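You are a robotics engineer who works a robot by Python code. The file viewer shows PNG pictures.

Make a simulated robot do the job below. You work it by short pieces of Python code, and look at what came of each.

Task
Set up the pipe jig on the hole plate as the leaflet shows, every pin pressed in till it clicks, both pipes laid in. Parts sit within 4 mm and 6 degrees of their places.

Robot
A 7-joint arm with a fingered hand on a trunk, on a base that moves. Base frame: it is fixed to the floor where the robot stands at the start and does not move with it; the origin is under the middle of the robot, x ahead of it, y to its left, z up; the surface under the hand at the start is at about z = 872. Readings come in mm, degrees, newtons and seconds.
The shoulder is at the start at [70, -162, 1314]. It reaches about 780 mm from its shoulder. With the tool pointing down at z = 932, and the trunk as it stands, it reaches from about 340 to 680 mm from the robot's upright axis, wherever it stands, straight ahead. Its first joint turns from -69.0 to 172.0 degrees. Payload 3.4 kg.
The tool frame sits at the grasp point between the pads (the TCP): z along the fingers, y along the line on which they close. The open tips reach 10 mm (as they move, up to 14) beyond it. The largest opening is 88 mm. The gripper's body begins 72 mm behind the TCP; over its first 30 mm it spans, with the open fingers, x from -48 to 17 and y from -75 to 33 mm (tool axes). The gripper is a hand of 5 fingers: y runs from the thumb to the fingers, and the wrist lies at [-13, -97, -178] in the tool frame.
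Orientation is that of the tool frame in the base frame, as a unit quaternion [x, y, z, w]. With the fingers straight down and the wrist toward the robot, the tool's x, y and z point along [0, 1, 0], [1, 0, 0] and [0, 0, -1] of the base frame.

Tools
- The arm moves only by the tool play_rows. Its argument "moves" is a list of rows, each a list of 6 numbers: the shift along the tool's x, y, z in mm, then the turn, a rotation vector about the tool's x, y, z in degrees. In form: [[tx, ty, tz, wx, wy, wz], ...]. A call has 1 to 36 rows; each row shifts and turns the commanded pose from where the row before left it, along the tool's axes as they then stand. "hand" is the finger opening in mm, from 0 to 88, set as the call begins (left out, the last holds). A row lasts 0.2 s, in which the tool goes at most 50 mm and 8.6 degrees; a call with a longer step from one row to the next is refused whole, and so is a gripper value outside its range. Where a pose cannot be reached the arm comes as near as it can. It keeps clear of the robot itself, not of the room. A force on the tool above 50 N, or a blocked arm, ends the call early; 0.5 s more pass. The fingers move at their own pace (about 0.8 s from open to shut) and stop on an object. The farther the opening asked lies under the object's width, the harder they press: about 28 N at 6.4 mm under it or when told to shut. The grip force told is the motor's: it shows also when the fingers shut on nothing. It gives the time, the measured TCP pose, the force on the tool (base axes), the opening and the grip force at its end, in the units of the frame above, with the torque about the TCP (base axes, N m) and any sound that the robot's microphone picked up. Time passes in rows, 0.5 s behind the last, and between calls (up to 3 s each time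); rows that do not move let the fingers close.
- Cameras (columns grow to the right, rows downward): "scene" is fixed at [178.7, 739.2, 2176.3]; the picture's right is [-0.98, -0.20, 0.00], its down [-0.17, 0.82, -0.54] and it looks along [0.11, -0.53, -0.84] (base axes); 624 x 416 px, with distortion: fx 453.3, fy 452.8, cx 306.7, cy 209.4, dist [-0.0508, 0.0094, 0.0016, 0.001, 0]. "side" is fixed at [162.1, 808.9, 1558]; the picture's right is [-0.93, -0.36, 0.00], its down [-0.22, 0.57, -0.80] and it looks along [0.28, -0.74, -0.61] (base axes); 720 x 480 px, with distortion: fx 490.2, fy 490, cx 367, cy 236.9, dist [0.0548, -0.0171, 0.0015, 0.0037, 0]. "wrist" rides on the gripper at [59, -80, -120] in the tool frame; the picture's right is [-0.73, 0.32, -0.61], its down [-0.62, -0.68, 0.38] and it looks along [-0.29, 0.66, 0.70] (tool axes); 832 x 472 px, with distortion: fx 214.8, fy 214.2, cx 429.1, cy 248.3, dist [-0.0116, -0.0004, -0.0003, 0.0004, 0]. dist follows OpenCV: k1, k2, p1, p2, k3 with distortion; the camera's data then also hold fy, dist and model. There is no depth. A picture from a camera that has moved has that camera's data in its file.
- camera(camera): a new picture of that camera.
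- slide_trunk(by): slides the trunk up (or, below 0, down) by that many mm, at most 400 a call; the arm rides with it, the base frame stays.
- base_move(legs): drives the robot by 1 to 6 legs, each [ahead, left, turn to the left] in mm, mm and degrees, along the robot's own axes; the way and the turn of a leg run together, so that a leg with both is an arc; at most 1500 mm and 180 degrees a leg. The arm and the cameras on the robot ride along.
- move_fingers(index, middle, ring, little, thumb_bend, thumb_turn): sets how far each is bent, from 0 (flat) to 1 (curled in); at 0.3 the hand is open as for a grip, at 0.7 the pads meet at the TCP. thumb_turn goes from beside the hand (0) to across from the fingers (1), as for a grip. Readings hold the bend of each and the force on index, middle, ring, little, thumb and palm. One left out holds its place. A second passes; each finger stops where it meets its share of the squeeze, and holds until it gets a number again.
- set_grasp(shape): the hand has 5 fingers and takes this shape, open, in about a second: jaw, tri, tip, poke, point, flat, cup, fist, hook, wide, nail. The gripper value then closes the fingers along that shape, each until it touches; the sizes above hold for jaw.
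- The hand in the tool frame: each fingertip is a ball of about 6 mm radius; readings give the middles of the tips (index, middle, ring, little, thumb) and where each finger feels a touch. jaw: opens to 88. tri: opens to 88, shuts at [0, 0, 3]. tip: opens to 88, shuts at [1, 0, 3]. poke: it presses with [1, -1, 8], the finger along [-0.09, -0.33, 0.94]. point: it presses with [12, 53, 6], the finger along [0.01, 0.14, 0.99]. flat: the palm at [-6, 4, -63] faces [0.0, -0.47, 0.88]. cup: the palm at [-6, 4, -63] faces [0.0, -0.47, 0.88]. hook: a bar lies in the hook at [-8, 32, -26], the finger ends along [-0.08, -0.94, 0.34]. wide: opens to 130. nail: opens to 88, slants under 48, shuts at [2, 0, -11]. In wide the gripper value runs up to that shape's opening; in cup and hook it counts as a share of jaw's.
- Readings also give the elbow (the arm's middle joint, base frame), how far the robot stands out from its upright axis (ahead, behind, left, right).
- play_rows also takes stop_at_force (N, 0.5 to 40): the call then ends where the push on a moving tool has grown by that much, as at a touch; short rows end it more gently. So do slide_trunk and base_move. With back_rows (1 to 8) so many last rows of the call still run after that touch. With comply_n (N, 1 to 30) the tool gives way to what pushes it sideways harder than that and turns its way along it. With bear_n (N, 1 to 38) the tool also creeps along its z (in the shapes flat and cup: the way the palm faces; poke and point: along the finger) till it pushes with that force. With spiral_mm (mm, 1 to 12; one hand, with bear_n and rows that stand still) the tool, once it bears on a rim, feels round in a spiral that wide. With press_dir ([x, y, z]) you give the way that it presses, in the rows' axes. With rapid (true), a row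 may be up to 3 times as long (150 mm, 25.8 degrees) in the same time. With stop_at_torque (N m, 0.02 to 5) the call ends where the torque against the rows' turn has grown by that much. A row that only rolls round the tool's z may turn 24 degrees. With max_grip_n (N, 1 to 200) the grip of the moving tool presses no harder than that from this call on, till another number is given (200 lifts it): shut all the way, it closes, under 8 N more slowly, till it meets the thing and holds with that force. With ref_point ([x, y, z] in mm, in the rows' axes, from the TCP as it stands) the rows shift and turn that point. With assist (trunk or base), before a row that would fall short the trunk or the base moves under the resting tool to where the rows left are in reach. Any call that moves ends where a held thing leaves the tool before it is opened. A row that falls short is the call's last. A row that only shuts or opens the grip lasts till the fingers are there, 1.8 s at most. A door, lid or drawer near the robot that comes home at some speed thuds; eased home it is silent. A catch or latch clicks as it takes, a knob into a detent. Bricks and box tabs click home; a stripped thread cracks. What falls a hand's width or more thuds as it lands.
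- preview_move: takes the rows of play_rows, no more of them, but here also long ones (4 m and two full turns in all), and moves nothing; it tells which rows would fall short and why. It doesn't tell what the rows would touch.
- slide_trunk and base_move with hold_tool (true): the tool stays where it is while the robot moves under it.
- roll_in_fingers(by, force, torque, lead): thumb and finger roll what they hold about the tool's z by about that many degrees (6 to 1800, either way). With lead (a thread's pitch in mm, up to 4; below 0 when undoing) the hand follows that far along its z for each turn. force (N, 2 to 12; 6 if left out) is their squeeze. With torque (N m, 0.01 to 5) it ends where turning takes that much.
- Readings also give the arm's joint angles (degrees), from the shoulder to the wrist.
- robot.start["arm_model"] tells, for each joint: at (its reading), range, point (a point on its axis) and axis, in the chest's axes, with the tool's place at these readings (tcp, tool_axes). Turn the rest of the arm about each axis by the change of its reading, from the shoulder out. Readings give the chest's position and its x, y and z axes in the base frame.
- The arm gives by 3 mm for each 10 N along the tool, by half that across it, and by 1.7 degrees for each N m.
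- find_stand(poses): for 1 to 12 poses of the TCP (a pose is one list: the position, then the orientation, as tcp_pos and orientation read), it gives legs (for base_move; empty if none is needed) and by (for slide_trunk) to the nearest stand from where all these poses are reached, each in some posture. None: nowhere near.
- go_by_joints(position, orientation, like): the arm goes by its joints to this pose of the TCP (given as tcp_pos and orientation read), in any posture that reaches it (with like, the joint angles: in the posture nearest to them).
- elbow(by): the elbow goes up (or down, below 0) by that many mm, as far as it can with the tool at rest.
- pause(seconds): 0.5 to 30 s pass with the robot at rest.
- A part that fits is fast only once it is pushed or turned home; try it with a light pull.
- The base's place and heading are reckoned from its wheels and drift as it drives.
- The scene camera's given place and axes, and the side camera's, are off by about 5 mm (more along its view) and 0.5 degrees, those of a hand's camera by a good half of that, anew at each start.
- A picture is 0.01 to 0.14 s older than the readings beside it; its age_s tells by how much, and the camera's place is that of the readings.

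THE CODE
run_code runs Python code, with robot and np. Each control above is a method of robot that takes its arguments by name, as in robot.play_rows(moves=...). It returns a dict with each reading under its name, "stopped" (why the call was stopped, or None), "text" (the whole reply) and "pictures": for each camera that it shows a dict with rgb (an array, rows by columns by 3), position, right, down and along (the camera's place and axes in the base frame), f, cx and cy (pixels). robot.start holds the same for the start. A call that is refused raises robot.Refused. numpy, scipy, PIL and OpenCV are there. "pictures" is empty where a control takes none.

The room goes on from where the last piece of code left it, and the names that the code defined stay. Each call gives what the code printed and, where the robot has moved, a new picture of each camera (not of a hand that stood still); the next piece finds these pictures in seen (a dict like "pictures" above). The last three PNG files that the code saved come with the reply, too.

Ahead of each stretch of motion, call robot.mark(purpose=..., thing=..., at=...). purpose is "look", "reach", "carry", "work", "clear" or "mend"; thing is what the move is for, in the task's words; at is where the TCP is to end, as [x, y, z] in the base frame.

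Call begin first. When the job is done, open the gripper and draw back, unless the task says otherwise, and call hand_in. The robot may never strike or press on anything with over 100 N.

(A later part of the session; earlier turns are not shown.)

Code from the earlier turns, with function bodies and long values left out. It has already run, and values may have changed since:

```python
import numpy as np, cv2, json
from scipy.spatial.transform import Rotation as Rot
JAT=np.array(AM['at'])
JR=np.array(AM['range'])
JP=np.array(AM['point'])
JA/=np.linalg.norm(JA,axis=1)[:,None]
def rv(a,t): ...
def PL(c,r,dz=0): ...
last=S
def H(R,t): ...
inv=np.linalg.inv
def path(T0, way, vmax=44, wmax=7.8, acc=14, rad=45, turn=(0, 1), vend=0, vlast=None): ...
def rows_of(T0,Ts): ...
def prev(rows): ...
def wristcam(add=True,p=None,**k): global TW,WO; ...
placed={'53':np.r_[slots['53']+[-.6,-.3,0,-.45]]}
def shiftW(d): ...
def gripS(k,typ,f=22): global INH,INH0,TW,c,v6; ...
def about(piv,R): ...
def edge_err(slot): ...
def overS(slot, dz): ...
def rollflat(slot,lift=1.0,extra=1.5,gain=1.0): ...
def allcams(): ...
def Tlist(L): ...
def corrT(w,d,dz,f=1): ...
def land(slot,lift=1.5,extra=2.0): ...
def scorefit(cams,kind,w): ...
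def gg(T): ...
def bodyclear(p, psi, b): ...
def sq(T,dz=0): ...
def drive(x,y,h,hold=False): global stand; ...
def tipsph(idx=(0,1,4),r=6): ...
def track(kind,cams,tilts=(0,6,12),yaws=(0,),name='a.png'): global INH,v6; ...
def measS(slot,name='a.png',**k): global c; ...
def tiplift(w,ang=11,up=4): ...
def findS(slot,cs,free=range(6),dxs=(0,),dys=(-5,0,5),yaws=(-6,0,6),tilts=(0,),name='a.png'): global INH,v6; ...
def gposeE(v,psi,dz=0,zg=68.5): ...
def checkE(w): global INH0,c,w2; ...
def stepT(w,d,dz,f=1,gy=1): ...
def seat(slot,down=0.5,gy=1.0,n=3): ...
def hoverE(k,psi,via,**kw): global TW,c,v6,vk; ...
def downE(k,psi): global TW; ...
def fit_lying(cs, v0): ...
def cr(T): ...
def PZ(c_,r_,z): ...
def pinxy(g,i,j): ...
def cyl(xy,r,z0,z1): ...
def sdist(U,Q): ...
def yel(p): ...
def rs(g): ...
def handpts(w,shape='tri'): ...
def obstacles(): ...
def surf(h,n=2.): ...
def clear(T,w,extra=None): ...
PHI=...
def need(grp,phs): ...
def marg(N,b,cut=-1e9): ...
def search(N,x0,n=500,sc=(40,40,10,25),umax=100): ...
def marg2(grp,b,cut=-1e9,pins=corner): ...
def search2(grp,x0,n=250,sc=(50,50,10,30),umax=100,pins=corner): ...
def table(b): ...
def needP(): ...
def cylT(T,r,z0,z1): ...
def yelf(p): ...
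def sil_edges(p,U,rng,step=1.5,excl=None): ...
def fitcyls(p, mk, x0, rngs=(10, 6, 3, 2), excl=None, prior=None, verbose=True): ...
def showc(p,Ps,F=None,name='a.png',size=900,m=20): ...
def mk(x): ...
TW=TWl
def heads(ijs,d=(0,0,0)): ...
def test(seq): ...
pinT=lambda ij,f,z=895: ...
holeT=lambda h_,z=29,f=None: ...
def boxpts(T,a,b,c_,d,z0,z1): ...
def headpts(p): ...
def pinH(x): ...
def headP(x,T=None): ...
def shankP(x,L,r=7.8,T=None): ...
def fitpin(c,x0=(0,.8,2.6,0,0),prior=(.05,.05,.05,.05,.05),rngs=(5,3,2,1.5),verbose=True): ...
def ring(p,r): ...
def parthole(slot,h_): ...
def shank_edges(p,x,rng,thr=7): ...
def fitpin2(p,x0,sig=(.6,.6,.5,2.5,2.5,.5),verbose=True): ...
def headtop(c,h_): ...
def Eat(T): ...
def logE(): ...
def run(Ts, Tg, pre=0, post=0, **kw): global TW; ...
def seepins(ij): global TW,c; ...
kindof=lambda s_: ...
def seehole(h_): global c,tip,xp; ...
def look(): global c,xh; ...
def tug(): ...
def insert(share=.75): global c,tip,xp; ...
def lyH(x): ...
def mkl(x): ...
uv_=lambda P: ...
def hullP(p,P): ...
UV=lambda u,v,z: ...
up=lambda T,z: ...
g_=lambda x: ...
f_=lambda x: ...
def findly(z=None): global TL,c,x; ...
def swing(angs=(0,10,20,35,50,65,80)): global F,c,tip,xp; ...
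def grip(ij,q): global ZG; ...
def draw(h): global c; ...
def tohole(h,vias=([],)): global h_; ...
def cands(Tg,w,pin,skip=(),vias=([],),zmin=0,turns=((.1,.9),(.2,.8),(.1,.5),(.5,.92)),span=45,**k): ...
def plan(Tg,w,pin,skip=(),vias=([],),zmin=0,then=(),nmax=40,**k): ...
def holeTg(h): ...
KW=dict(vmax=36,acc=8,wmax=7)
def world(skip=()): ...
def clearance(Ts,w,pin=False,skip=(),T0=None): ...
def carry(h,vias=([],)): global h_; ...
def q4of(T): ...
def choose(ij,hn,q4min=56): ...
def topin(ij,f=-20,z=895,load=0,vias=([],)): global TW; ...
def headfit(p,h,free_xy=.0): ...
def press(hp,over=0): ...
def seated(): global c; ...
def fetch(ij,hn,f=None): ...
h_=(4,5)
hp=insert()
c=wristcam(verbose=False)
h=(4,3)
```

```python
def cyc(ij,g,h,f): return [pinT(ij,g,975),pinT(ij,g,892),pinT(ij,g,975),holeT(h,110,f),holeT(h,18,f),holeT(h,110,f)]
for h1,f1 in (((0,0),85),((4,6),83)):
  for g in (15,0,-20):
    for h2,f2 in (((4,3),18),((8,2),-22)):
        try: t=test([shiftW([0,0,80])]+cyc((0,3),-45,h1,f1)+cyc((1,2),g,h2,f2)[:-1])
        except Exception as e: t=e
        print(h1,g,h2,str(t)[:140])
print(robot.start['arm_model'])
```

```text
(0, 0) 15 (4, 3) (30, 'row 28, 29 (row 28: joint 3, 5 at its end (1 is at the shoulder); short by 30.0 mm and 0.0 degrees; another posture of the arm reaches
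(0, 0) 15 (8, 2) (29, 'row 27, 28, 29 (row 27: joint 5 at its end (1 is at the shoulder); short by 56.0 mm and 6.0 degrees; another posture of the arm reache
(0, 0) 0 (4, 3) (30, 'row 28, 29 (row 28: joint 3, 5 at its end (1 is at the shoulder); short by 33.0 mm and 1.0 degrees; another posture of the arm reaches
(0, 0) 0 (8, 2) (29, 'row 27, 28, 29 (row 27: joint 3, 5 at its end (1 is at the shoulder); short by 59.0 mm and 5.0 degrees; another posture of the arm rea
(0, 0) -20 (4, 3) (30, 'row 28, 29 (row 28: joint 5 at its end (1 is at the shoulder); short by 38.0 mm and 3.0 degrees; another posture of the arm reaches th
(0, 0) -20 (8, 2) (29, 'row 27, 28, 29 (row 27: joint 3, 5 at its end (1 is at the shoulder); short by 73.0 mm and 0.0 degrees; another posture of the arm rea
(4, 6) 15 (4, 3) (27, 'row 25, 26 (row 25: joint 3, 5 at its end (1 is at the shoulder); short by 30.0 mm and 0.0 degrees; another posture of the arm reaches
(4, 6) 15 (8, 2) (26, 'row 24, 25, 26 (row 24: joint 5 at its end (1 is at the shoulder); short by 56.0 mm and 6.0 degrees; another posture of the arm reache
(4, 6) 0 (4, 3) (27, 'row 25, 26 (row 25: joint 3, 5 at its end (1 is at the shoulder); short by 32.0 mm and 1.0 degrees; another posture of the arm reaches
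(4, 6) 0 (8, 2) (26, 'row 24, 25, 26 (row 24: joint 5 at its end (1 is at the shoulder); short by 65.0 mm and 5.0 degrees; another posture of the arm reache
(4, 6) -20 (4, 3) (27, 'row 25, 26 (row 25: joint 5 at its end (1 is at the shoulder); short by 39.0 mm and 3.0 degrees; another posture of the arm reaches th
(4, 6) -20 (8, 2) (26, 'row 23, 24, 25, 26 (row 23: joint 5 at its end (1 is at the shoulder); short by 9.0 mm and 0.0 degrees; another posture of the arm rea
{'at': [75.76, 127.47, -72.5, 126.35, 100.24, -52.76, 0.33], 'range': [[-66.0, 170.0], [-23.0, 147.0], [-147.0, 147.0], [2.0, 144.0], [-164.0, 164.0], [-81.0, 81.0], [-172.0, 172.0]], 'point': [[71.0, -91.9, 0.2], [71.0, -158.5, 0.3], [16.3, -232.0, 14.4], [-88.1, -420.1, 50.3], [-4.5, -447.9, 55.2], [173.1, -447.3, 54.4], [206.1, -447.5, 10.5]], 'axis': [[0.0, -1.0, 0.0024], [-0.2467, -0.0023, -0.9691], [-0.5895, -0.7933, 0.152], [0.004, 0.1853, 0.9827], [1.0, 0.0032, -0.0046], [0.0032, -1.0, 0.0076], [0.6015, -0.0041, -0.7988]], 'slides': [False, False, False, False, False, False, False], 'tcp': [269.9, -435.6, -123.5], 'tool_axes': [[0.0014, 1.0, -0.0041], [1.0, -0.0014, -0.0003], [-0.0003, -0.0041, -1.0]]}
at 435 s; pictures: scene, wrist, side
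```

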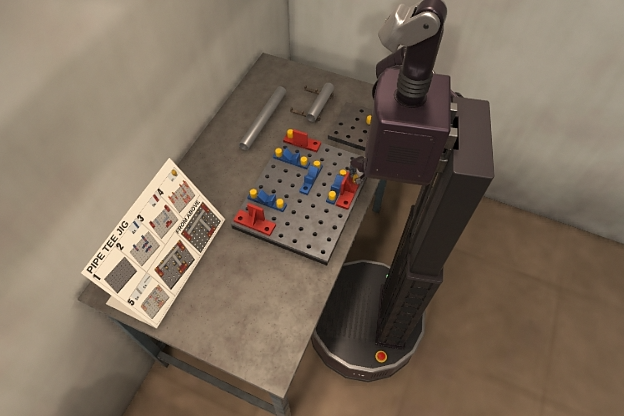

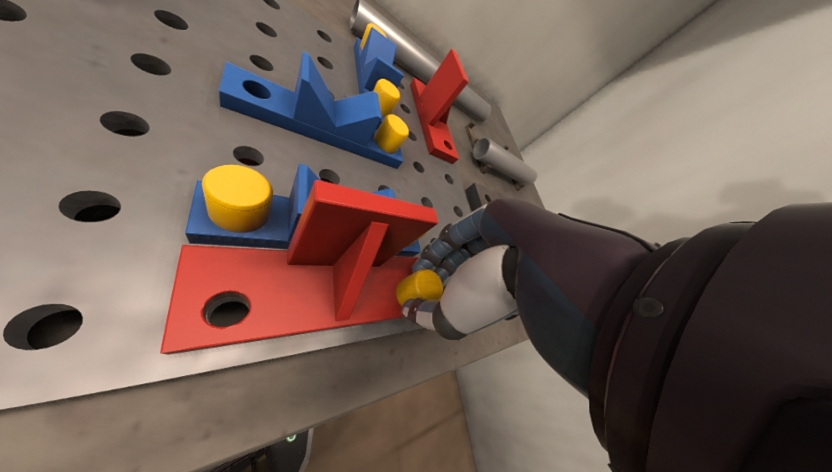

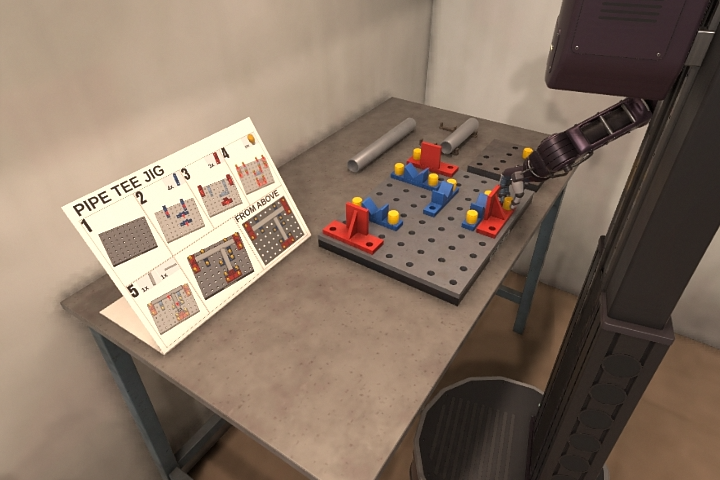

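```python
for ij,g in (((0,1),45),((0,1),60),((0,0),60),((0,0),75),((0,2),15),((0,3),0),((0,3),-10)):
    for h2,f2 in (((4,3),18),((8,2),-22)):
        try: t=test([shiftW([0,0,80]),pinT(ij,g,975),pinT(ij,g,892),pinT(ij,g,975),holeT((0,0),110,85),holeT((0,0),18,85),holeT((0,0),110,85),pinT((1,2),0,975),pinT((1,2),0,892),pinT((1,2),0,975),holeT(h2,110,f2),holeT(h2,18,f2)])
        except Exception as e: t=e
        print(ij,g,h2,str(t)[:100])
```

```text
(0, 1) 45 (4, 3) (30, None)
(0, 1) 45 (8, 2) (29, None)
(0, 1) 60 (4, 3) (30, "row 28, 29, 30 (row 28: the arm would meet the robot's body; short by 53.0 mm and 1.0 degrees;
(0, 1) 60 (8, 2) (29, 'row 27, 28, 29 (row 27: joint 5, 7 at its end (1 is at the shoulder); short by 37.0 mm and 3.0
(0, 0) 60 (4, 3) (30, 'row 22, 23, 24 (row 22: joint 3, 7 at its end (1 is at the shoulder); short by 57.0 mm and 5.0
(0, 0) 60 (8, 2) (29, 'row 22, 23, 24, 25 (row 22: joint 3, 7 at its end (1 is at the shoulder); short by 57.0 mm and
(0, 0) 75 (4, 3) (31, "row 29, 30, 31 (row 29: the arm would meet the robot's body; short by 50.0 mm and 1.0 degrees;
(0, 0) 75 (8, 2) (30, 'row 28, 29, 30 (row 28: joint 5, 7 at its end (1 is at the shoulder); short by 37.0 mm and 3.0
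(0, 2) 15 (4, 3) (30, 'row 28, 29 (row 28: joint 3, 5 at its end (1 is at the shoulder); short by 32.0 mm and 1.0 deg
(0, 2) 15 (8, 2) (29, 'row 27, 28, 29 (row 27: joint 3, 5 at its end (1 is at the shoulder); short by 57.0 mm and 5.0
(0, 3) 0 (4, 3) (30, 'row 28, 29 (row 28: joint 3, 5 at its end (1 is at the shoulder); short by 34.0 mm and 1.0 deg
(0, 3) 0 (8, 2) (29, 'row 27, 28, 29 (row 27: joint 3, 5 at its end (1 is at the shoulder); short by 59.0 mm and 5.0
(0, 3) -10 (4, 3) (30, 'row 28, 29 (row 28: joint 3, 5 at its end (1 is at the shoulder); short by 34.0 mm and 1.0 deg
(0, 3) -10 (8, 2) (29, 'row 27, 28, 29 (row 27: joint 3, 5 at its end (1 is at the shoulder); short by 59.0 mm and 5.0
at 435 s; pictures: scene, wrist, side
```

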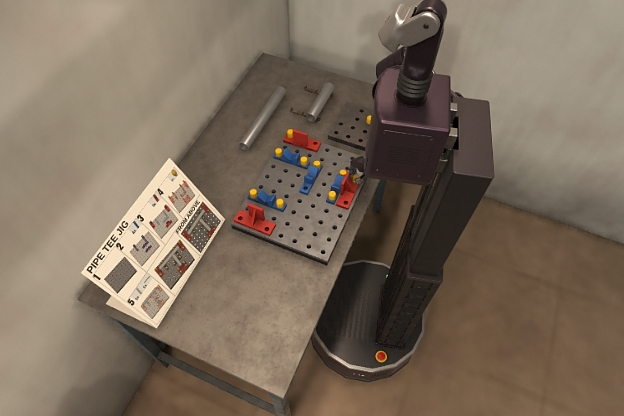

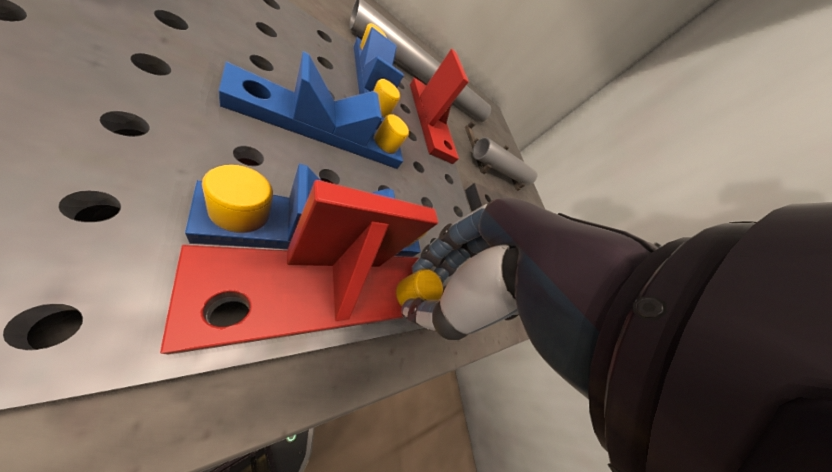

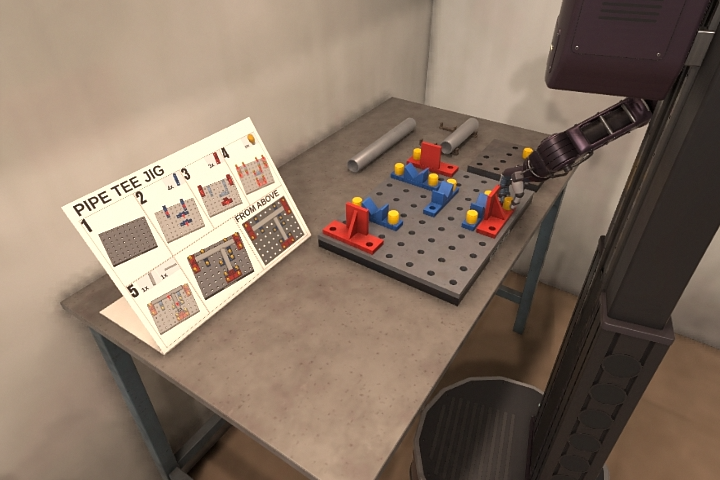

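```python
def ptext(seq):
    Ts=[];T=TW
    for T1 in seq:
        Ts+=path(T,[T1],vmax=140,wmax=30,acc=400);T=T1
    return robot.preview_move(moves=rows_of(TW,Ts))
u0=shiftW([0,0,80])
print(ptext([u0,pinT((0,1),45,975)])['text'])
for name,seq in (('hover',[u0,pinT((0,1),45,975)]),('pick',[u0,pinT((0,1),45,975),pinT((0,1),45,892)]),('pick up',[u0,pinT((0,1),45,975),pinT((0,1),45,892),pinT((0,1),45,975)]),('hole',[u0,pinT((0,1),45,975),pinT((0,1),45,892),pinT((0,1),45,975),holeT((0,0),110,85)]),('hole down',[u0,pinT((0,1),45,975),pinT((0,1),45,892),pinT((0,1),45,975),holeT((0,0),110,85),holeT((0,0),18,85)])):
    r=ptext(seq);print(name,{k:v for k,v in r.items() if k not in('text','pictures')})
    print('   ->(8,2):',str(test(seq+[holeT((8,2),110,-22),holeT((8,2),18,-22)]))[:120])
```

```text
every row is in reach
fingertips at the last pose, as now bent (base frame): [[157.0, -468.0, 974.0], [165.0, -481.0, 974.0], [157.0, -501.0, 1032.0], [161.0, -510.0, 1037.0], [136.0, -489.0, 975.0]]
hover {'stopped': None, 'every row is in reach': '', 'fingertips at the last pose, as now bent (base frame)': [[157.0, -468.0, 974.0], [165.0, -481.0, 974.0], [157.0, -501.0, 1032.0], [161.0, -510.0, 1037.0], [136.0, -489.0, 975.0]]}
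   ->(8,2): (10, 'row 8, 9, 10 (row 8: joint 5 at its end (1 is at the shoulder); short by 45.0 mm and 10.0 degrees; another posture
pick {'stopped': None, 'every row is in reach': '', 'fingertips at the last pose, as now bent (base frame)': [[156.0, -468.0, 891.0], [164.0, -481.0, 891.0], [156.0, -501.0, 949.0], [161.0, -510.0, 954.0], [136.0, -490.0, 892.0]]}
   ->(8,2): (11, None)
pick up {'stopped': None, 'every row is in reach': '', 'fingertips at the last pose, as now bent (base frame)': [[157.0, -468.0, 974.0], [165.0, -481.0, 974.0], [157.0, -501.0, 1032.0], [161.0, -510.0, 1037.0], [136.0, -489.0, 975.0]]}
   ->(8,2): (12, 'row 10, 11, 12 (row 10: joint 5 at its end (1 is at the shoulder); short by 46.0 mm and 10.0 degrees; another post
hole {'stopped': None, 'every row is in reach': '', 'fingertips at the last pose, as now bent (base frame)': [[553.0, 13.0, 992.0], [567.0, 8.0, 991.0], [575.0, -13.0, 1049.0], [584.0, -16.0, 1054.0], [551.0, -17.0, 993.0]]}
   ->(8,2): (19, None)
hole down {'stopped': None, 'every row is in reach': '', 'fingertips at the last pose, as now bent (base frame)': [[553.0, 13.0, 900.0], [567.0, 8.0, 899.0], [574.0, -13.0, 957.0], [583.0, -17.0, 962.0], [551.0, -17.0, 901.0]]}
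   ->(8,2): (21, None)
at 435 s; pictures: scene, wrist, side
```

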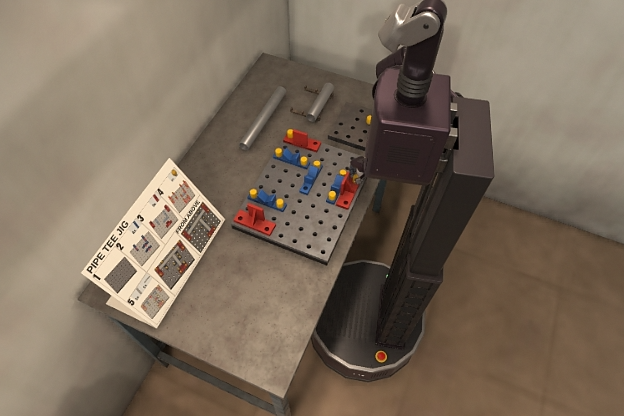

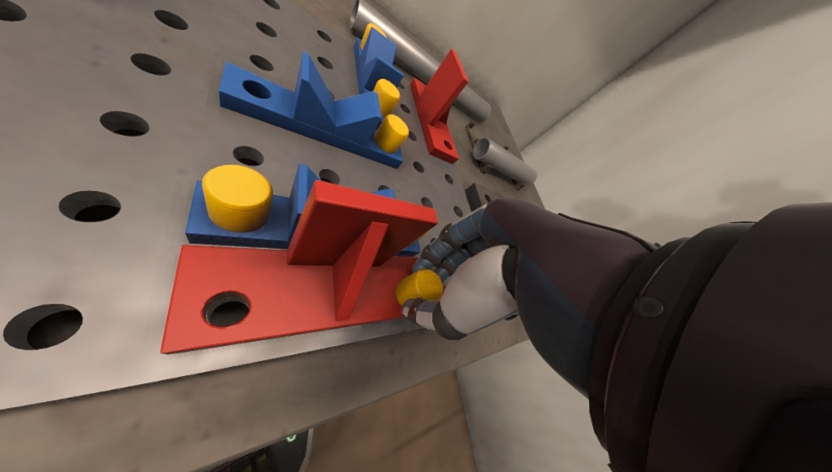

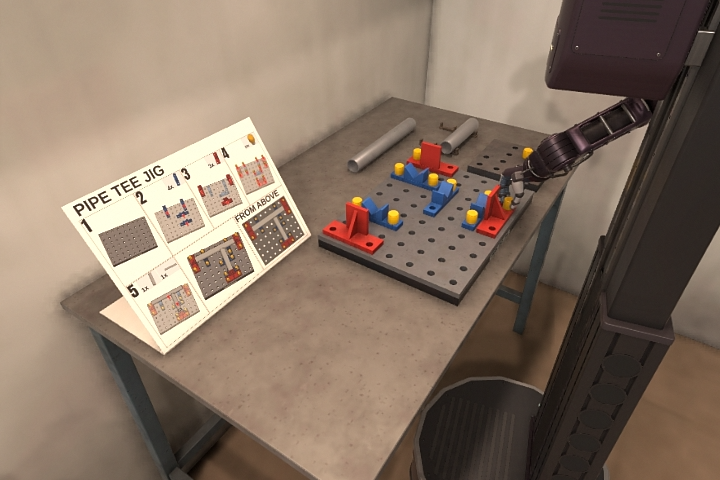

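```python
AM=robot.start['arm_model'];TCP0=np.array(AM['tcp']);TA0=np.array(AM['tool_axes']).T
def fkq(q):
    R=np.eye(3);t=np.zeros(3);ax=[];pt=[]
    for i in range(7):
        a=R@JA[i];p=R@JP[i]+t;ax.append(a);pt.append(p)
        Ri=rv(a,np.radians(q[i]-JAT[i]));R=Ri@R;t=Ri@(t-p)+p
    P=R@TCP0+t;J=np.array([np.r_[np.cross(a,P-p)/200,a] for a,p in zip(ax,pt)]).T
    return P,R@TA0,J,np.array(pt)
def tochest(T):
    C=H(np.array(last['chest axes']).T,last['chest position']);return inv(C)@T
def track(q,Ts,k=0,W=np.ones(7),qn=None,sub=3):
    q=np.array(q,float);out=[];mid=JR.mean(1) if qn is None else qn;hw=(JR[:,1]-JR[:,0])/2
    for T in Ts:
        Tc=tochest(T)
        for it in range(12):
            P,R,J,_=fkq(q);e=np.r_[(Tc[:3,3]-P)/200,Rot.from_matrix(Tc[:3,:3]@R.T).as_rotvec()]
            Jw=J*W;Ji=W[:,None]*(Jw.T@np.linalg.inv(Jw@Jw.T+1e-3*np.eye(6)))
            dq=np.degrees(Ji@e)
            if it<6: dq+=k*(np.eye(7)-Ji@J)@((mid-q)*(100/hw)**2)
            q=np.clip(q+dq*min(1,15/max(1e-9,np.abs(dq).max())),JR[:,0],JR[:,1])
        out.append(np.r_[q,np.linalg.norm(e[:3])*200])
    return np.array(out)
def dense(seq,T=None):
    Ts=[];T=TW if T is None else T
    for T1 in seq: Ts+=path(T,[T1],vmax=25,wmax=6,acc=400);T=T1
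    return Ts
qa=[-28.2, 33.3, -43.0, 116.0, 143.9, 62.1, -99.9];Ta=holeT((4,5),28,0)
print(fkq(qa)[0],tochest(Ta)[:3,3])
for k in (0,.003,.01,.03):
    Q=track(qa,dense([up(Ta,76),pinT((1,3),-35,988),pinT((1,3),-35,894)],Ta),k);print(k,Q[-1].round(0))
    Q=track(Q[-1,:7],dense([pinT((1,3),-35,963),holeT((6,6),78),holeT((6,6),27)],pinT((1,3),-35,894)),k);print(k,Q[-1].round(0))
print([-33.9, 69.8, -46.3, 65.1, 119.4, 26.3, 5.3],last['joint angles'])
```

```text
[ 209.15 -133.81 -526.31] [ 208.08 -130.18 -527.17]
0 [-43.  65. -27.  66. 119.  21.  -5.   0.]
0 [-42.  32. -33. 117. 140.  75. -70.   0.]
0.003 [-42.  66. -31.  66. 119.  22.  -3.   0.]
0.003 [-42.  32. -33. 117. 140.  74. -70.   0.]
0.01 [-36.  69. -42.  66. 120.  25.   2.   0.]
0.01 [-42.  31. -32. 117. 140.  74. -70.   0.]
0.03 [-18.  73. -72.  66. 124.  32.  11.   0.]
0.03 [-43.  30. -31. 117. 139.  73. -72.   0.]
[-33.9, 69.8, -46.3, 65.1, 119.4, 26.3, 5.3] [-46.6, 24.6, -23.6, 116.6, 137.7, 68.0, -77.6]
at 435 s; pictures: none, as the robot has not moved
```

```python
np.set_printoptions(linewidth=200)
q0=last['joint angles']
def story(q,seqs,T=None,k=.01):
    T=TW if T is None else T
    for name,seq in seqs:
        Q=track(q,dense(seq,T),k);q=Q[-1,:7];T=seq[-1]
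        print('%-16s'%name,q.round(0),'min|j6| %.0f'%np.abs(Q[:,5]).min(),'j5 %.0f..%.0f'%(Q[:,4].min(),Q[:,4].max()),'maxstep %.0f'%np.abs(np.diff(Q[:,:7],axis=0)).max(),'err %.1f'%Q[:,7].max())
    return q,T
def leg(T0,T1,z): return [H(T0[:3,:3],np.r_[T0[:2,3],z]),H(T1[:3,:3],np.r_[T1[:2,3],z]),T1]
def tour(q,stops,z=985,T=None):
    T=TW if T is None else T;S=[];Tp=T
    for a,f in stops:
        T1=pinT(a[1:],f,894) if a[0]=='p' else holeT(a[1:],27,f)
        S.append((str(a)+str(f),leg(Tp,T1,z)));Tp=T1
    return story(q,S,T)
P_=lambda i,j,f:(('p',i,j),f);H_=lambda i,j,f:(('h',i,j),f)
tour(q0,[P_(0,1,45),H_(0,0,85),P_(1,2,0),H_(8,2,-22)]);print()
tour(q0,[P_(0,3,-45),H_(0,0,85),P_(0,1,45),H_(0,2,85),P_(0,0,60),H_(4,6,83),P_(1,2,0),H_(4,3,18)]);print()
tour(q0,[P_(0,3,-45),H_(4,6,83),P_(0,2,15),H_(0,0,85),P_(0,0,45),H_(0,2,85),P_(1,2,15),H_(4,3,18)]);print()
```

```text
('p', 0, 1)45    [-35.  68. -49.  59.  30.  45.  17.] min|j6| 44 j5 30..142 maxstep 10 err 22.9
('h', 0, 0)85    [  60.   13. -117.   49.  140.  -19.  -74.] min|j6| 1 j5 36..164 maxstep 39 err 0.0
('p', 1, 2)0     [  16.   70. -127.   64.  104.   52.   17.] min|j6| 2 j5 96..151 maxstep 10 err 19.9
('h', 8, 2)-22   [ 27.  67. -95. 100. 164.  54. -50.] min|j6| 38 j5 97..164 maxstep 10 err 35.2

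('p', 0, 3)-45   [-55.  44.  10.  71. 156.  12. -65.] min|j6| 12 j5 138..164 maxstep 14 err 165.6
('h', 0, 0)85    [  59.   13. -117.   49.  139.  -19.  -73.] min|j6| 1 j5 139..164 maxstep 22 err 173.1
('p', 0, 1)45    [  10.   70. -122.   59.   70.   59.    2.] min|j6| 3 j5 59..144 maxstep 16 err 18.9
('h', 0, 2)85    [  69.   12. -140.   79.  153.    9.  -71.] min|j6| 9 j5 60..164 maxstep 21 err 0.4
('p', 0, 0)60    [  17.   72. -121.   70.   59.   49.   -8.] min|j6| 11 j5 47..159 maxstep 21 err 8.2
('h', 4, 6)83    [  29.   57. -114.  114.  150.   24. -120.] min|j6| 14 j5 48..161 maxstep 20 err 0.0
('p', 1, 2)0     [  -0.   73. -100.   64.   95.   46.   16.] min|j6| 22 j5 95..159 maxstep 14 err 0.0
('h', 4, 3)18    [ 18.  51. -85. 110. 162.  56. -88.] min|j6| 42 j5 96..164 maxstep 7 err 16.1

('p', 0, 3)-45   [-55.  44.  10.  71. 156.  12. -65.] min|j6| 12 j5 138..164 maxstep 14 err 165.6
('h', 4, 6)83    [  25.   58. -108.  114.  155.   23. -127.] min|j6| 5 j5 155..164 maxstep 26 err 173.1
('p', 0, 2)15    [ -9.  69. -99.  56.  82.  55.  16.] min|j6| 21 j5 82..163 maxstep 16 err 0.0
('h', 0, 0)85    [  59.   13. -117.   49.  139.  -19.  -73.] min|j6| 1 j5 83..164 maxstep 19 err 2.0
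('p', 0, 0)45    [  17.   72. -126.   74.   76.   53.  -10.] min|j6| 2 j5 66..148 maxstep 12 err 20.8
('h', 0, 2)85    [  69.   12. -140.   79.  153.    9.  -71.] min|j6| 9 j5 67..164 maxstep 16 err 1.1
('p', 1, 2)15    [  12.   69. -123.   55.   88.   55.   20.] min|j6| 12 j5 80..159 maxstep 9 err 7.4
('h', 4, 3)18    [ 23.  51. -92. 110. 162.  57. -83.] min|j6| 36 j5 80..164 maxstep 9 err 14.8
at 435 s; pictures: none, as the robot has not moved
```

```python
PHI[(0,0)]=85
Tg=pinT((0,1),45);print(clearance([Tg],37,False,((0,1),),T0=Tg),q4of(Tg))
for f in (30,35,40,45,50):
    Tg=pinT((0,1),f);print(f,clearance([Tg],37,False,((0,1),),T0=Tg)[0,0].round(1),q4of(Tg).round(),str(test([u0,pinT((0,1),f,975),pinT((0,1),f,892),pinT((0,1),f,975),holeT((0,0),110,85),holeT((0,0),18,85),holeT((0,0),110,85),pinT((1,2),0,975),pinT((1,2),0,892),pinT((1,2),0,975),holeT((8,2),110,-22),holeT((8,2),18,-22)]))[:60])
for f in (30,45,60,75):
    Tg=pinT((0,0),f);print('00',f,clearance([Tg],37,False,((0,0),),T0=Tg)[0,0].round(1),q4of(Tg).round(),str(test([u0,pinT((0,0),f,975),pinT((0,0),f,892),pinT((0,0),f,975),holeT((0,0),110,85),holeT((0,0),18,85),holeT((0,0),110,85),pinT((1,2),0,975),pinT((1,2),0,892),pinT((1,2),0,975),holeT((8,2),110,-22),holeT((8,2),18,-22)]))[:60])
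```

```text
[[ 9.03 99.  ]] 58.69759910713074
30 12.7 65.0 (28, 'row 26, 27, 28 (row 26: joint 3, 5 at its end (1 is at
35 12.7 63.0 (28, 'row 26, 27, 28 (row 26: joint 3, 5 at its end (1 is at
40 11.5 61.0 (29, 'row 27, 28, 29 (row 27: joint 3, 5 at its end (1 is at
45 9.0 59.0 (29, None)
50 6.6 57.0 (29, 'row 22, 23, 24, 25 (row 22: joint 7 at its end (1 is a
00 30 12.7 78.0 (28, 'row 26, 27, 28 (row 26: joint 3, 5 at its end (1 is at
00 45 12.7 74.0 (29, 'row 27, 28, 29 (row 27: joint 3, 5 at its end (1 is at
00 60 8.6 70.0 (29, 'row 22, 23, 24, 25 (row 22: joint 3, 7 at its end (1 i
00 75 3.1 67.0 (30, 'row 28, 29, 30 (row 28: joint 5, 7 at its end (1 is at
at 435 s; pictures: scene, wrist, side
```

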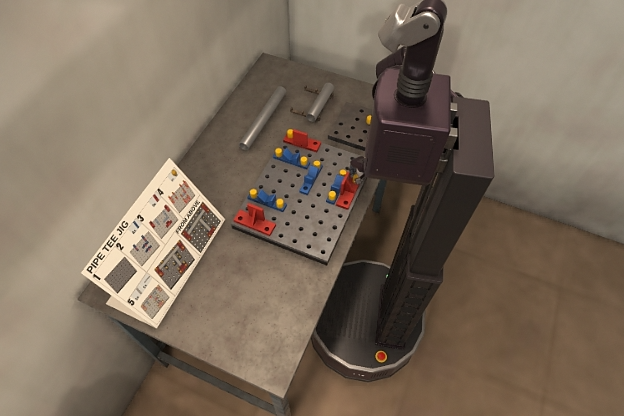

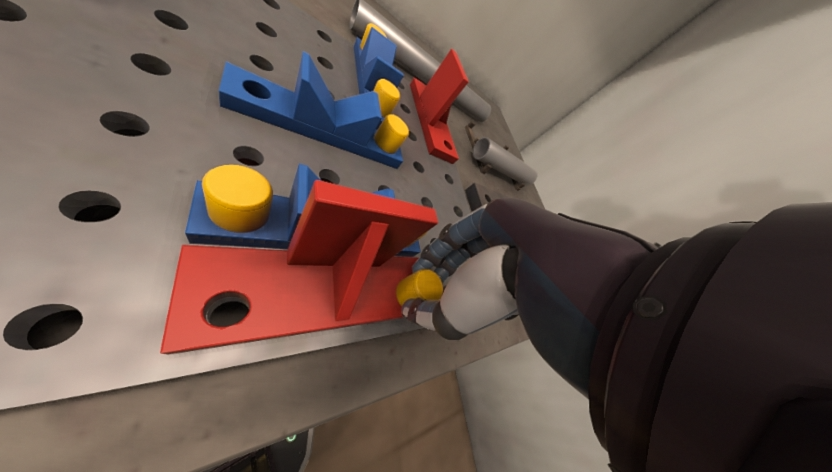

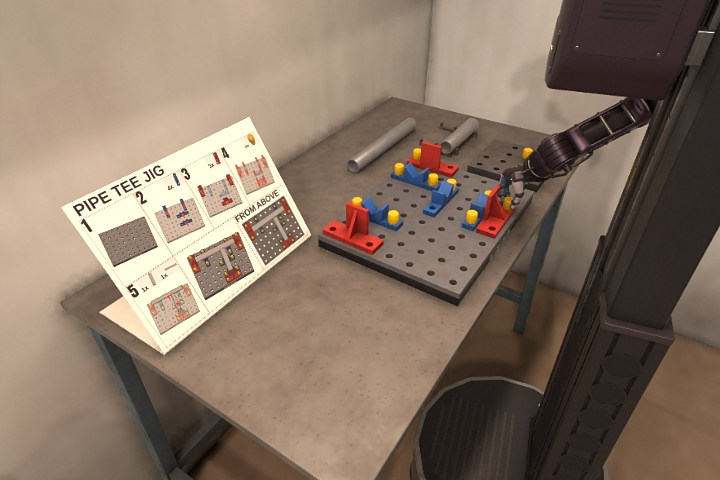

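```python
for f in (10,0,-10,-20):
    Tg=pinT((1,2),f);print(f,clearance([Tg],37,False,((1,2),),T0=Tg)[0,0].round(1),q4of(Tg).round(),str(test([u0,pinT((1,2),f,975),pinT((1,2),f,892),pinT((1,2),f,975),holeT((4,6),110,83),holeT((4,6),18,83)]))[:60])
for f in (76,78,80,82,84,86):
    print(f,[clearance([holeT((4,6),z,f)],w,False,T0=holeT((4,6),z,f))[0,0].round(1) for z,w in((65,22),(27,22),(27,35),(60,35))])
print(placed['56'],parthole('56',(4,6))-PL(4,6))
```

```text
10 1.8 58.0 (12, None)
0 0.7 63.0 (12, None)
-10 1.7 69.0 (12, None)
-20 4.5 73.0 (12, None)
76 [np.float64(16.0), np.float64(1.9), np.float64(1.9), np.float64(13.0)]
78 [np.float64(16.0), np.float64(2.9), np.float64(2.9), np.float64(13.6)]
80 [np.float64(16.0), np.float64(3.9), np.float64(3.9), np.float64(14.3)]
82 [np.float64(16.0), np.float64(4.7), np.float64(4.7), np.float64(14.9)]
84 [np.float64(15.3), np.float64(4.7), np.float64(4.7), np.float64(14.9)]
86 [np.float64(14.4), np.float64(4.7), np.float64(3.9), np.float64(13.7)]
[ 207.11 -176.34  884.67 -102.34] [-0.57  0.66 12.2 ]
at 435 s; pictures: scene, wrist, side
```

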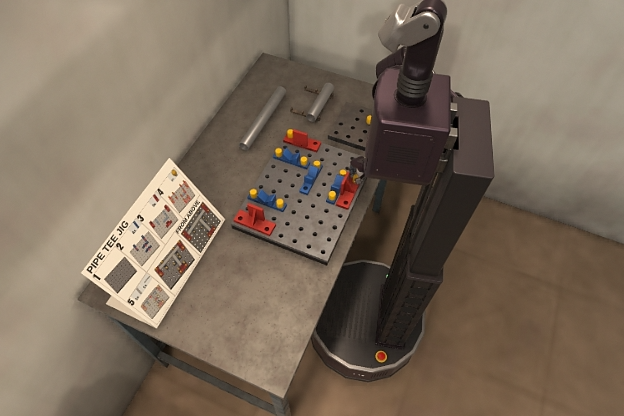

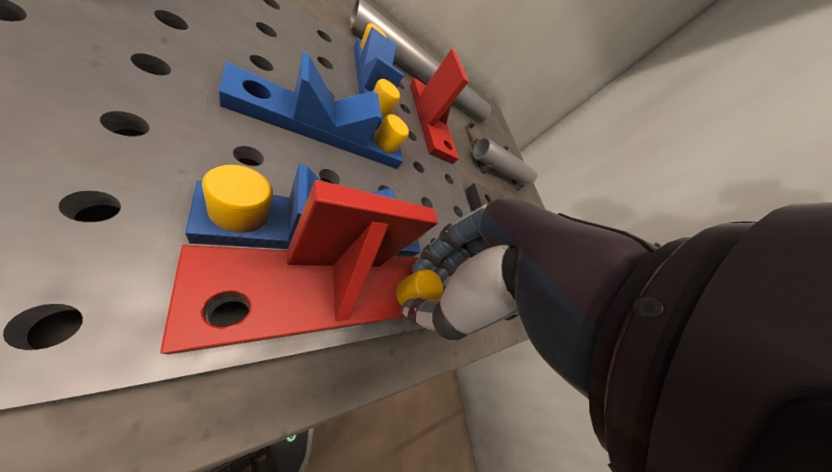

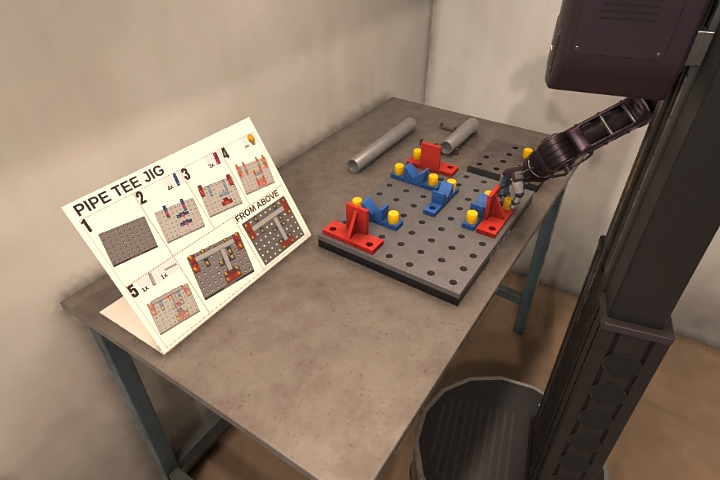

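```python
fetch((1,2),(4,6),f=-22)
```

```text
head top (array([34.9, 11.9]), 63) pull -2.8
plan (13, 946, 0, (0.1, 0.9))
stopped None; time 439.9; tcp_pos [185.3, -541.9, 895.5]; force [0.6, 0.7, 0.5]; torque [-0.01, -0.01, -0.02]; grip_width 38.3; finger_force 0.0; finger forces [0.0, 0.1, 0.0, 0.1, 0.1, 0.0]; joint angles [-45.0, 67.1, -30.8, 74.0, 112.2, 26.4, -8.0]; cz 1443.3
hand off plan [-0.8 -1.1 -0.5] r 12.3 n [138, 111, 98, 92] mad 0.18
pin top in tool [ 1.46  0.53 -7.16]
stopped None; time 441.5; tcp_pos [185.8, -539.6, 895.4]; force [0.4, -0.6, 0.9]; torque [-0.04, 0.02, 0.03]; grip_width 18.5; finger_force 10.1; finger forces [4.5, 4.7, 0.1, 0.1, 9.0, 0.0]; joint angles [-45.1, 67.2, -30.8, 74.6, 113.1, 26.7, -8.8]; cz 1443.3
  * mean force [-0.04, 0.07, 0.34]
  * touch [[5.8, 9.7, 3.3], [-6.1, 11.9, 3.0], None, None, [-1.3, -11.5, 1.6]]
hand off plan [-0.2  1.   0. ] r 12.2 n [135, 112, 98, 65] mad 0.22
gripped [-0.4   1.18 -7.13] [[8.7, 13.0, 3.4], [-6.8, 15.2, 3.5]] [-0.2, -16.0, 2.4]
stopped None; time 442.8; tcp_pos [185.5, -540.6, 922.8]; force [0.4, 0.0, -1.4]; torque [-0.05, 0.0, 0.0]; grip_width 18.0; finger_force 10.4; finger forces [4.8, 4.6, 0.0, 0.1, 9.1, 0.0]; joint angles [-52.1, 73.9, -29.8, 82.0, 118.4, 31.6, -8.5]; cz 1443.3
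  * touch [[6.1, 9.6, 3.6], [-6.3, 11.9, 2.5], None, None, [0.5, -11.5, 1.8]]
drawn [-0.83  0.69  1.57 -2.22  0.16] [[8.7, 13.0, 3.4], [-6.8, 15.2, 3.5]] [-0.2, -16.0, 2.4]
at 443 s; pictures: scene, wrist, side, a.png
```

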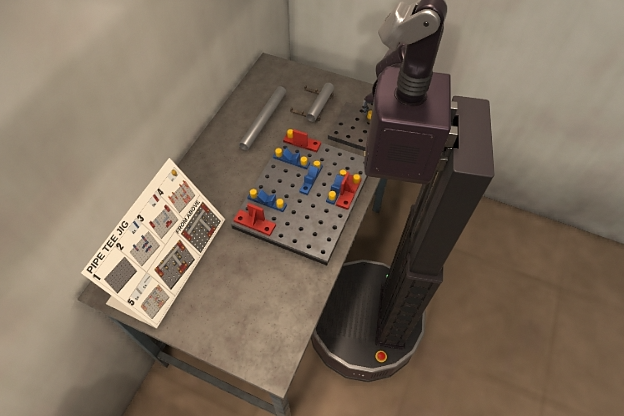

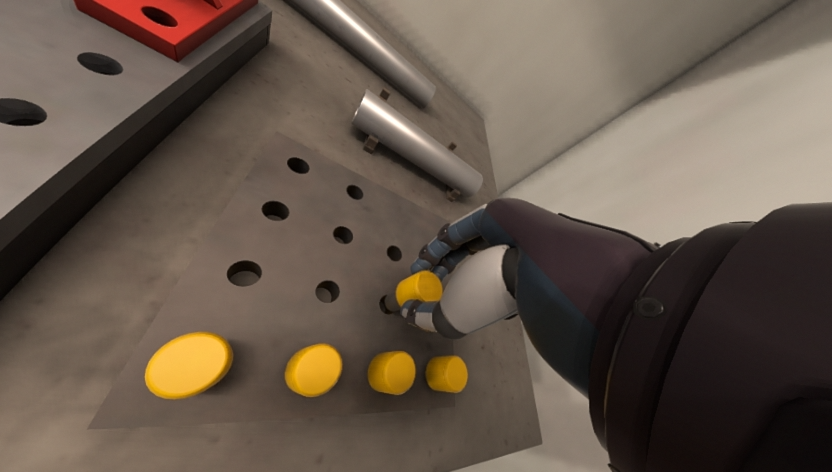

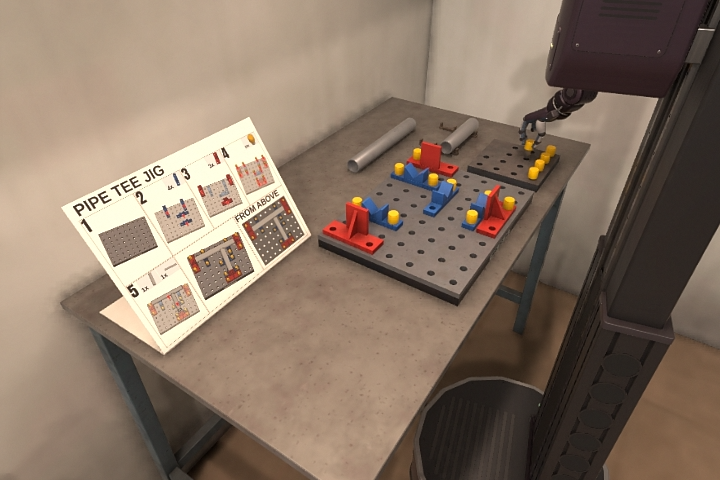

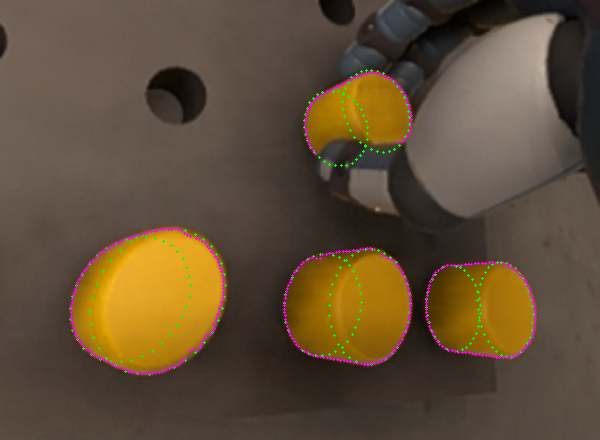

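```python
Tg=holeTg((4,6))
cs=cands(Tg,22,True,vias=([],[PL(5.5,7.0),PL(4,7.0)],[PL(4.5,7.2)]),**KW)
for o in cs[:14]:
    Q=track(last['joint angles'],o[4],.01)
    cl=clearance(o[4],22,True)
    print(o[:4],str(prev(rows_of(TW,o[4]+[up(Tg,-48)])))[:60],'min|j6| %.0f'%np.abs(Q[:,5]).min(),Q[-1].round(0),cl[3:-3].min(0))
```

```text
(23, 964, 1, (0.1, 0.9)) None min|j6| 23 [  25.   62. -107.  123.  163.   26. -136.    0.] [16.   15.05]
(23, 964, 2, (0.1, 0.9)) None min|j6| 22 [  25.   62. -106.  123.  163.   26. -136.    0.] [16.   15.35]
(23, 972, 2, (0.1, 0.9)) None min|j6| 23 [  26.   62. -108.  123.  162.   27. -135.    0.] [16.   16.17]
(24, 972, 1, (0.1, 0.9)) None min|j6| 24 [  27.   62. -108.  123.  162.   27. -134.    0.] [16. 19.]
(24, 980, 1, (0.1, 0.9)) None min|j6| 25 [  27.   62. -109.  123.  161.   27. -134.    0.] [16. 19.]
(24, 980, 2, (0.1, 0.9)) None min|j6| 24 [  27.   62. -109.  123.  161.   27. -134.    0.] [16. 19.]
(24, 988, 1, (0.1, 0.9)) None min|j6| 26 [  28.   62. -109.  123.  161.   27. -133.    0.] [16. 19.]
(24, 988, 2, (0.1, 0.9)) None min|j6| 25 [  28.   62. -109.  123.  161.   27. -133.    0.] [16. 19.]
(24, 996, 1, (0.1, 0.9)) None min|j6| 27 [  29.   62. -111.  123.  160.   27. -132.    0.] [16. 19.]
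(24, 996, 2, (0.1, 0.9)) None min|j6| 26 [  29.   62. -110.  123.  160.   27. -132.    0.] [16. 19.]
(24, 1004, 1, (0.1, 0.9)) None min|j6| 27 [  29.   62. -112.  123.  159.   27. -131.    0.] [16. 19.]
(24, 1004, 2, (0.1, 0.9)) None min|j6| 27 [  29.   62. -111.  123.  160.   27. -131.    0.] [16. 19.]
(26, 964, 1, (0.2, 0.8)) None min|j6| 17 [  25.   62. -107.  123.  163.   26. -136.    0.] [16.   14.99]
(26, 964, 2, (0.2, 0.8)) None min|j6| 16 [  25.   62. -106.  123.  163.   26. -136.    0.] [16.   15.39]
at 443 s; pictures: scene, wrist, side
```

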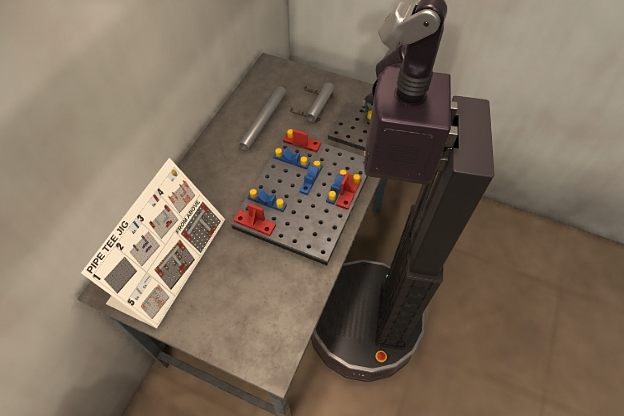

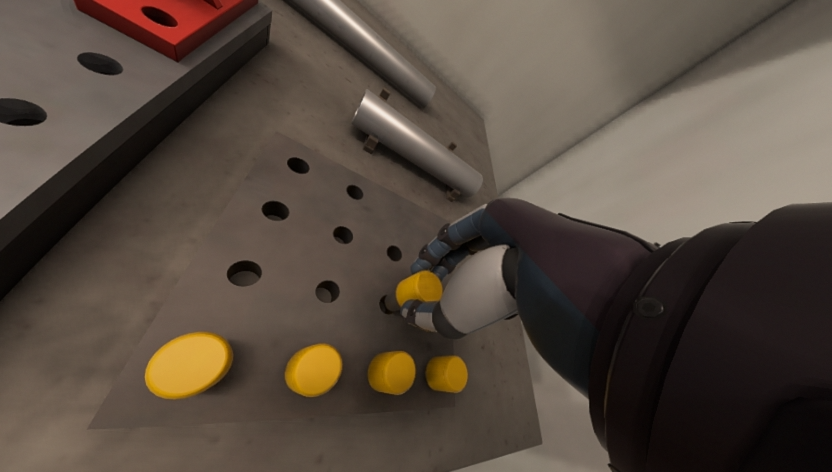

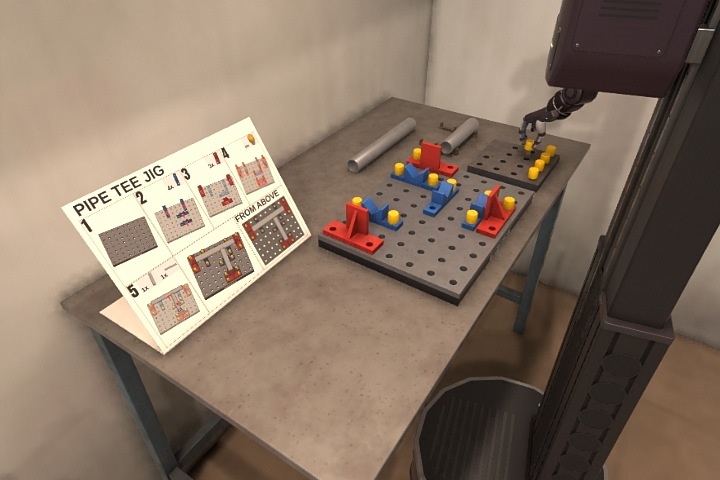

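```python
def carry2(h,Ts):
    global h_
    h_=h;robot.mark(purpose='carry',thing='pin',at=holeT(h)[:3,3].round().tolist())
    run(Ts,holeTg(h),post=1);return seehole(h)
d=carry2((4,6),cs[7][4])
```

```text
stopped None; time 448.7; tcp_pos [219.7, -133.4, 951.2]; force [-0.3, -0.5, 0.0]; torque [0.0, -0.01, 0.03]; grip_width 18.1; finger_force 10.1; finger forces [4.8, 4.3, 0.1, 0.1, 9.0, 0.0]; joint angles [33.9, 61.9, -116.3, 123.3, 157.8, 27.7, -127.0]; cz 1440.9
  * touch [[6.0, 9.4, 2.8], [-5.9, 12.3, 2.5], None, None, [0.3, -11.3, 2.2]]
locate n 11 good 11 med px 0.04 vs guess [ 0.96  1.82 -0.35 -0.06 -0.13  0.52] sd [0.56 0.42 0.3  0.08 0.11 0.02]
56 flat OFF [-0.59  0.22  0.    0.19] holes [array([-0.75,  0.26]), array([-0.42,  0.19])]
pin [-0.86  0.82  1.46  0.04  1.18  0.41] n 50 31 tip in tool [-0.06  0.79 40.25]
tip - part hole [ 1.08 -1.04 12.67] part hole - plate hole [-0.75  0.26] TCP - hole [ 0.29 -1.62 65.12]
at 449 s; pictures: scene, wrist, side, b.png
```

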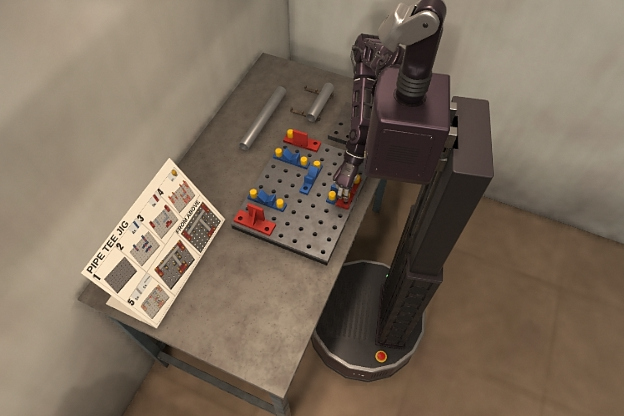

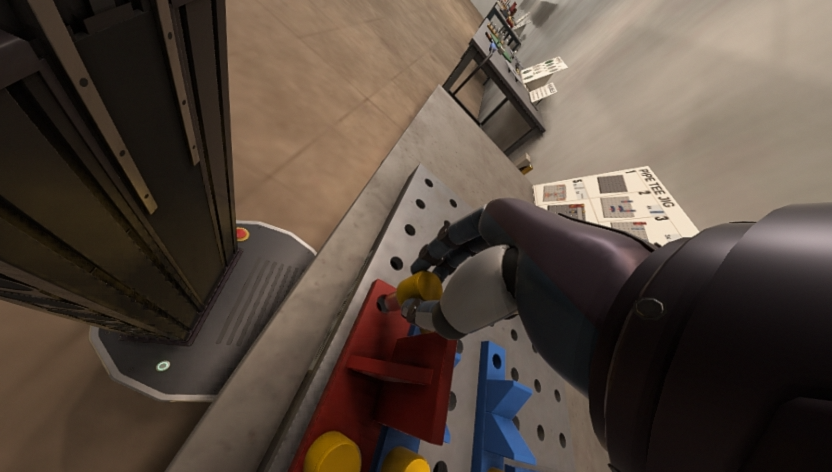

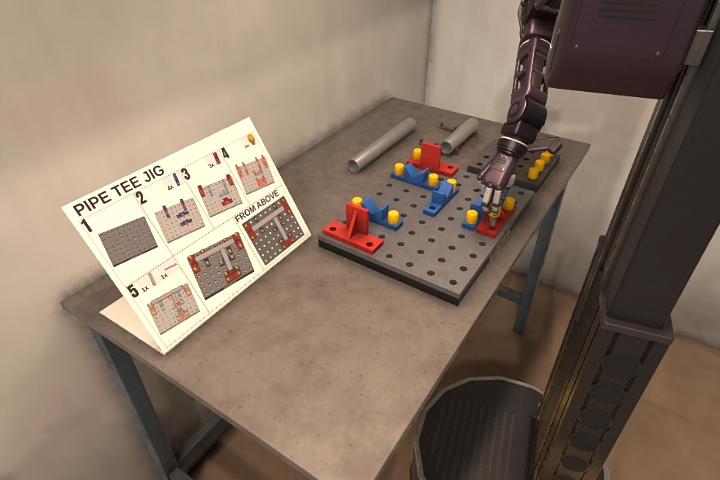

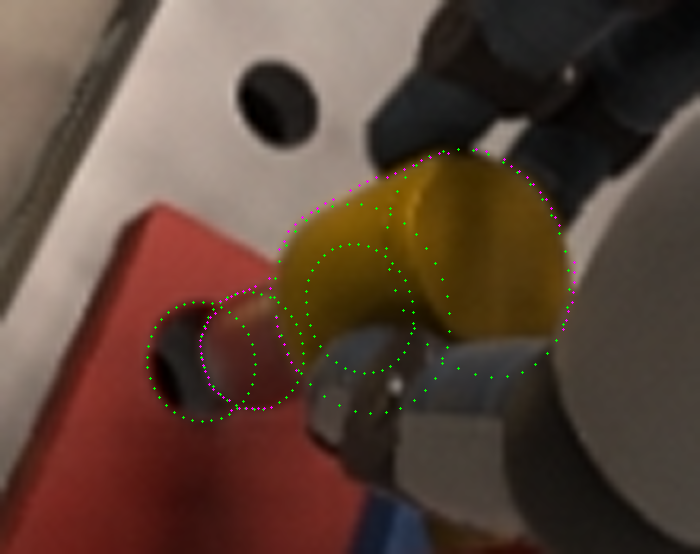

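```python
hp=insert();press(hp)
c=wristcam();print(TW[:3,3]-PL(*h_),headtop(c,h_))
```

```text
pin [-1.1   0.92  1.69  0.07  1.44  0.48] n 51 31 tip in tool [-0.12  0.88 40.48]
aim [-0.99  0.91  0.  ] tip height 22.7
stopped None; time 450.0; tcp_pos [217.7, -131.7, 931.8]; force [-0.1, 0.7, 1.4]; torque [-0.05, -0.04, 0.0]; grip_width 18.1; finger_force 9.7; finger forces [5.0, 5.7, 0.0, 0.0, 9.5, 0.0]; joint angles [31.0, 59.6, -114.5, 118.8, 154.8, 26.2, -124.3]; cz 1441.0
  * touch [[6.4, 9.2, 3.0], [-5.2, 12.6, 2.8], None, None, [0.6, -12.3, 1.2]]
head over hole [ 0.06  0.56 45.77]
stopped None; time 451.7; tcp_pos [217.2, -130.6, 910.9]; force [-0.6, -1.6, 20.9]; torque [-0.07, -0.02, -0.03]; grip_width 18.0; finger_force 19.6; finger forces [10.1, 11.9, 0.1, 0.0, 23.0, 0.0]; joint angles [27.8, 57.2, -112.1, 113.2, 151.0, 23.5, -121.0]; cz 1441.0
  * touch [[5.3, 8.7, 2.1], [-6.6, 11.1, 2.3], None, None, [-0.6, -13.6, 2.1]]
  * heard snap
  (pose from readings) [-2.04  1.47  9.31]
stopped None; time 452.8; tcp_pos [216.3, -130.9, 912.6]; force [-2.1, 0.8, -5.6]; torque [0.04, 0.0, -0.03]; grip_width 16.7; finger_force 20.0; finger forces [10.1, 9.9, 0.0, 0.0, 17.4, 0.0]; joint angles [28.7, 57.5, -112.9, 114.1, 151.7, 24.2, -121.4]; cz 1440.6
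  * mean force [-1.36, 0.76, -5.24]
  * touch [[6.4, 9.9, 2.7], [-6.0, 11.8, 1.1], None, None, [-0.4, -12.5, 1.9]]
  (pose from readings) [-0.97 -0.23 -9.3 ]
locate n 6 good 6 med px 0.05 vs guess [ 1.01  2.44  1.59 -0.15 -0.   -0.08] sd [0.7  0.51 0.43 0.09 0.15 0.03]
[-1.64 -0.33 26.85] (array([34.5, 12.3]), 46)
at 453 s; pictures: scene, wrist, side
```

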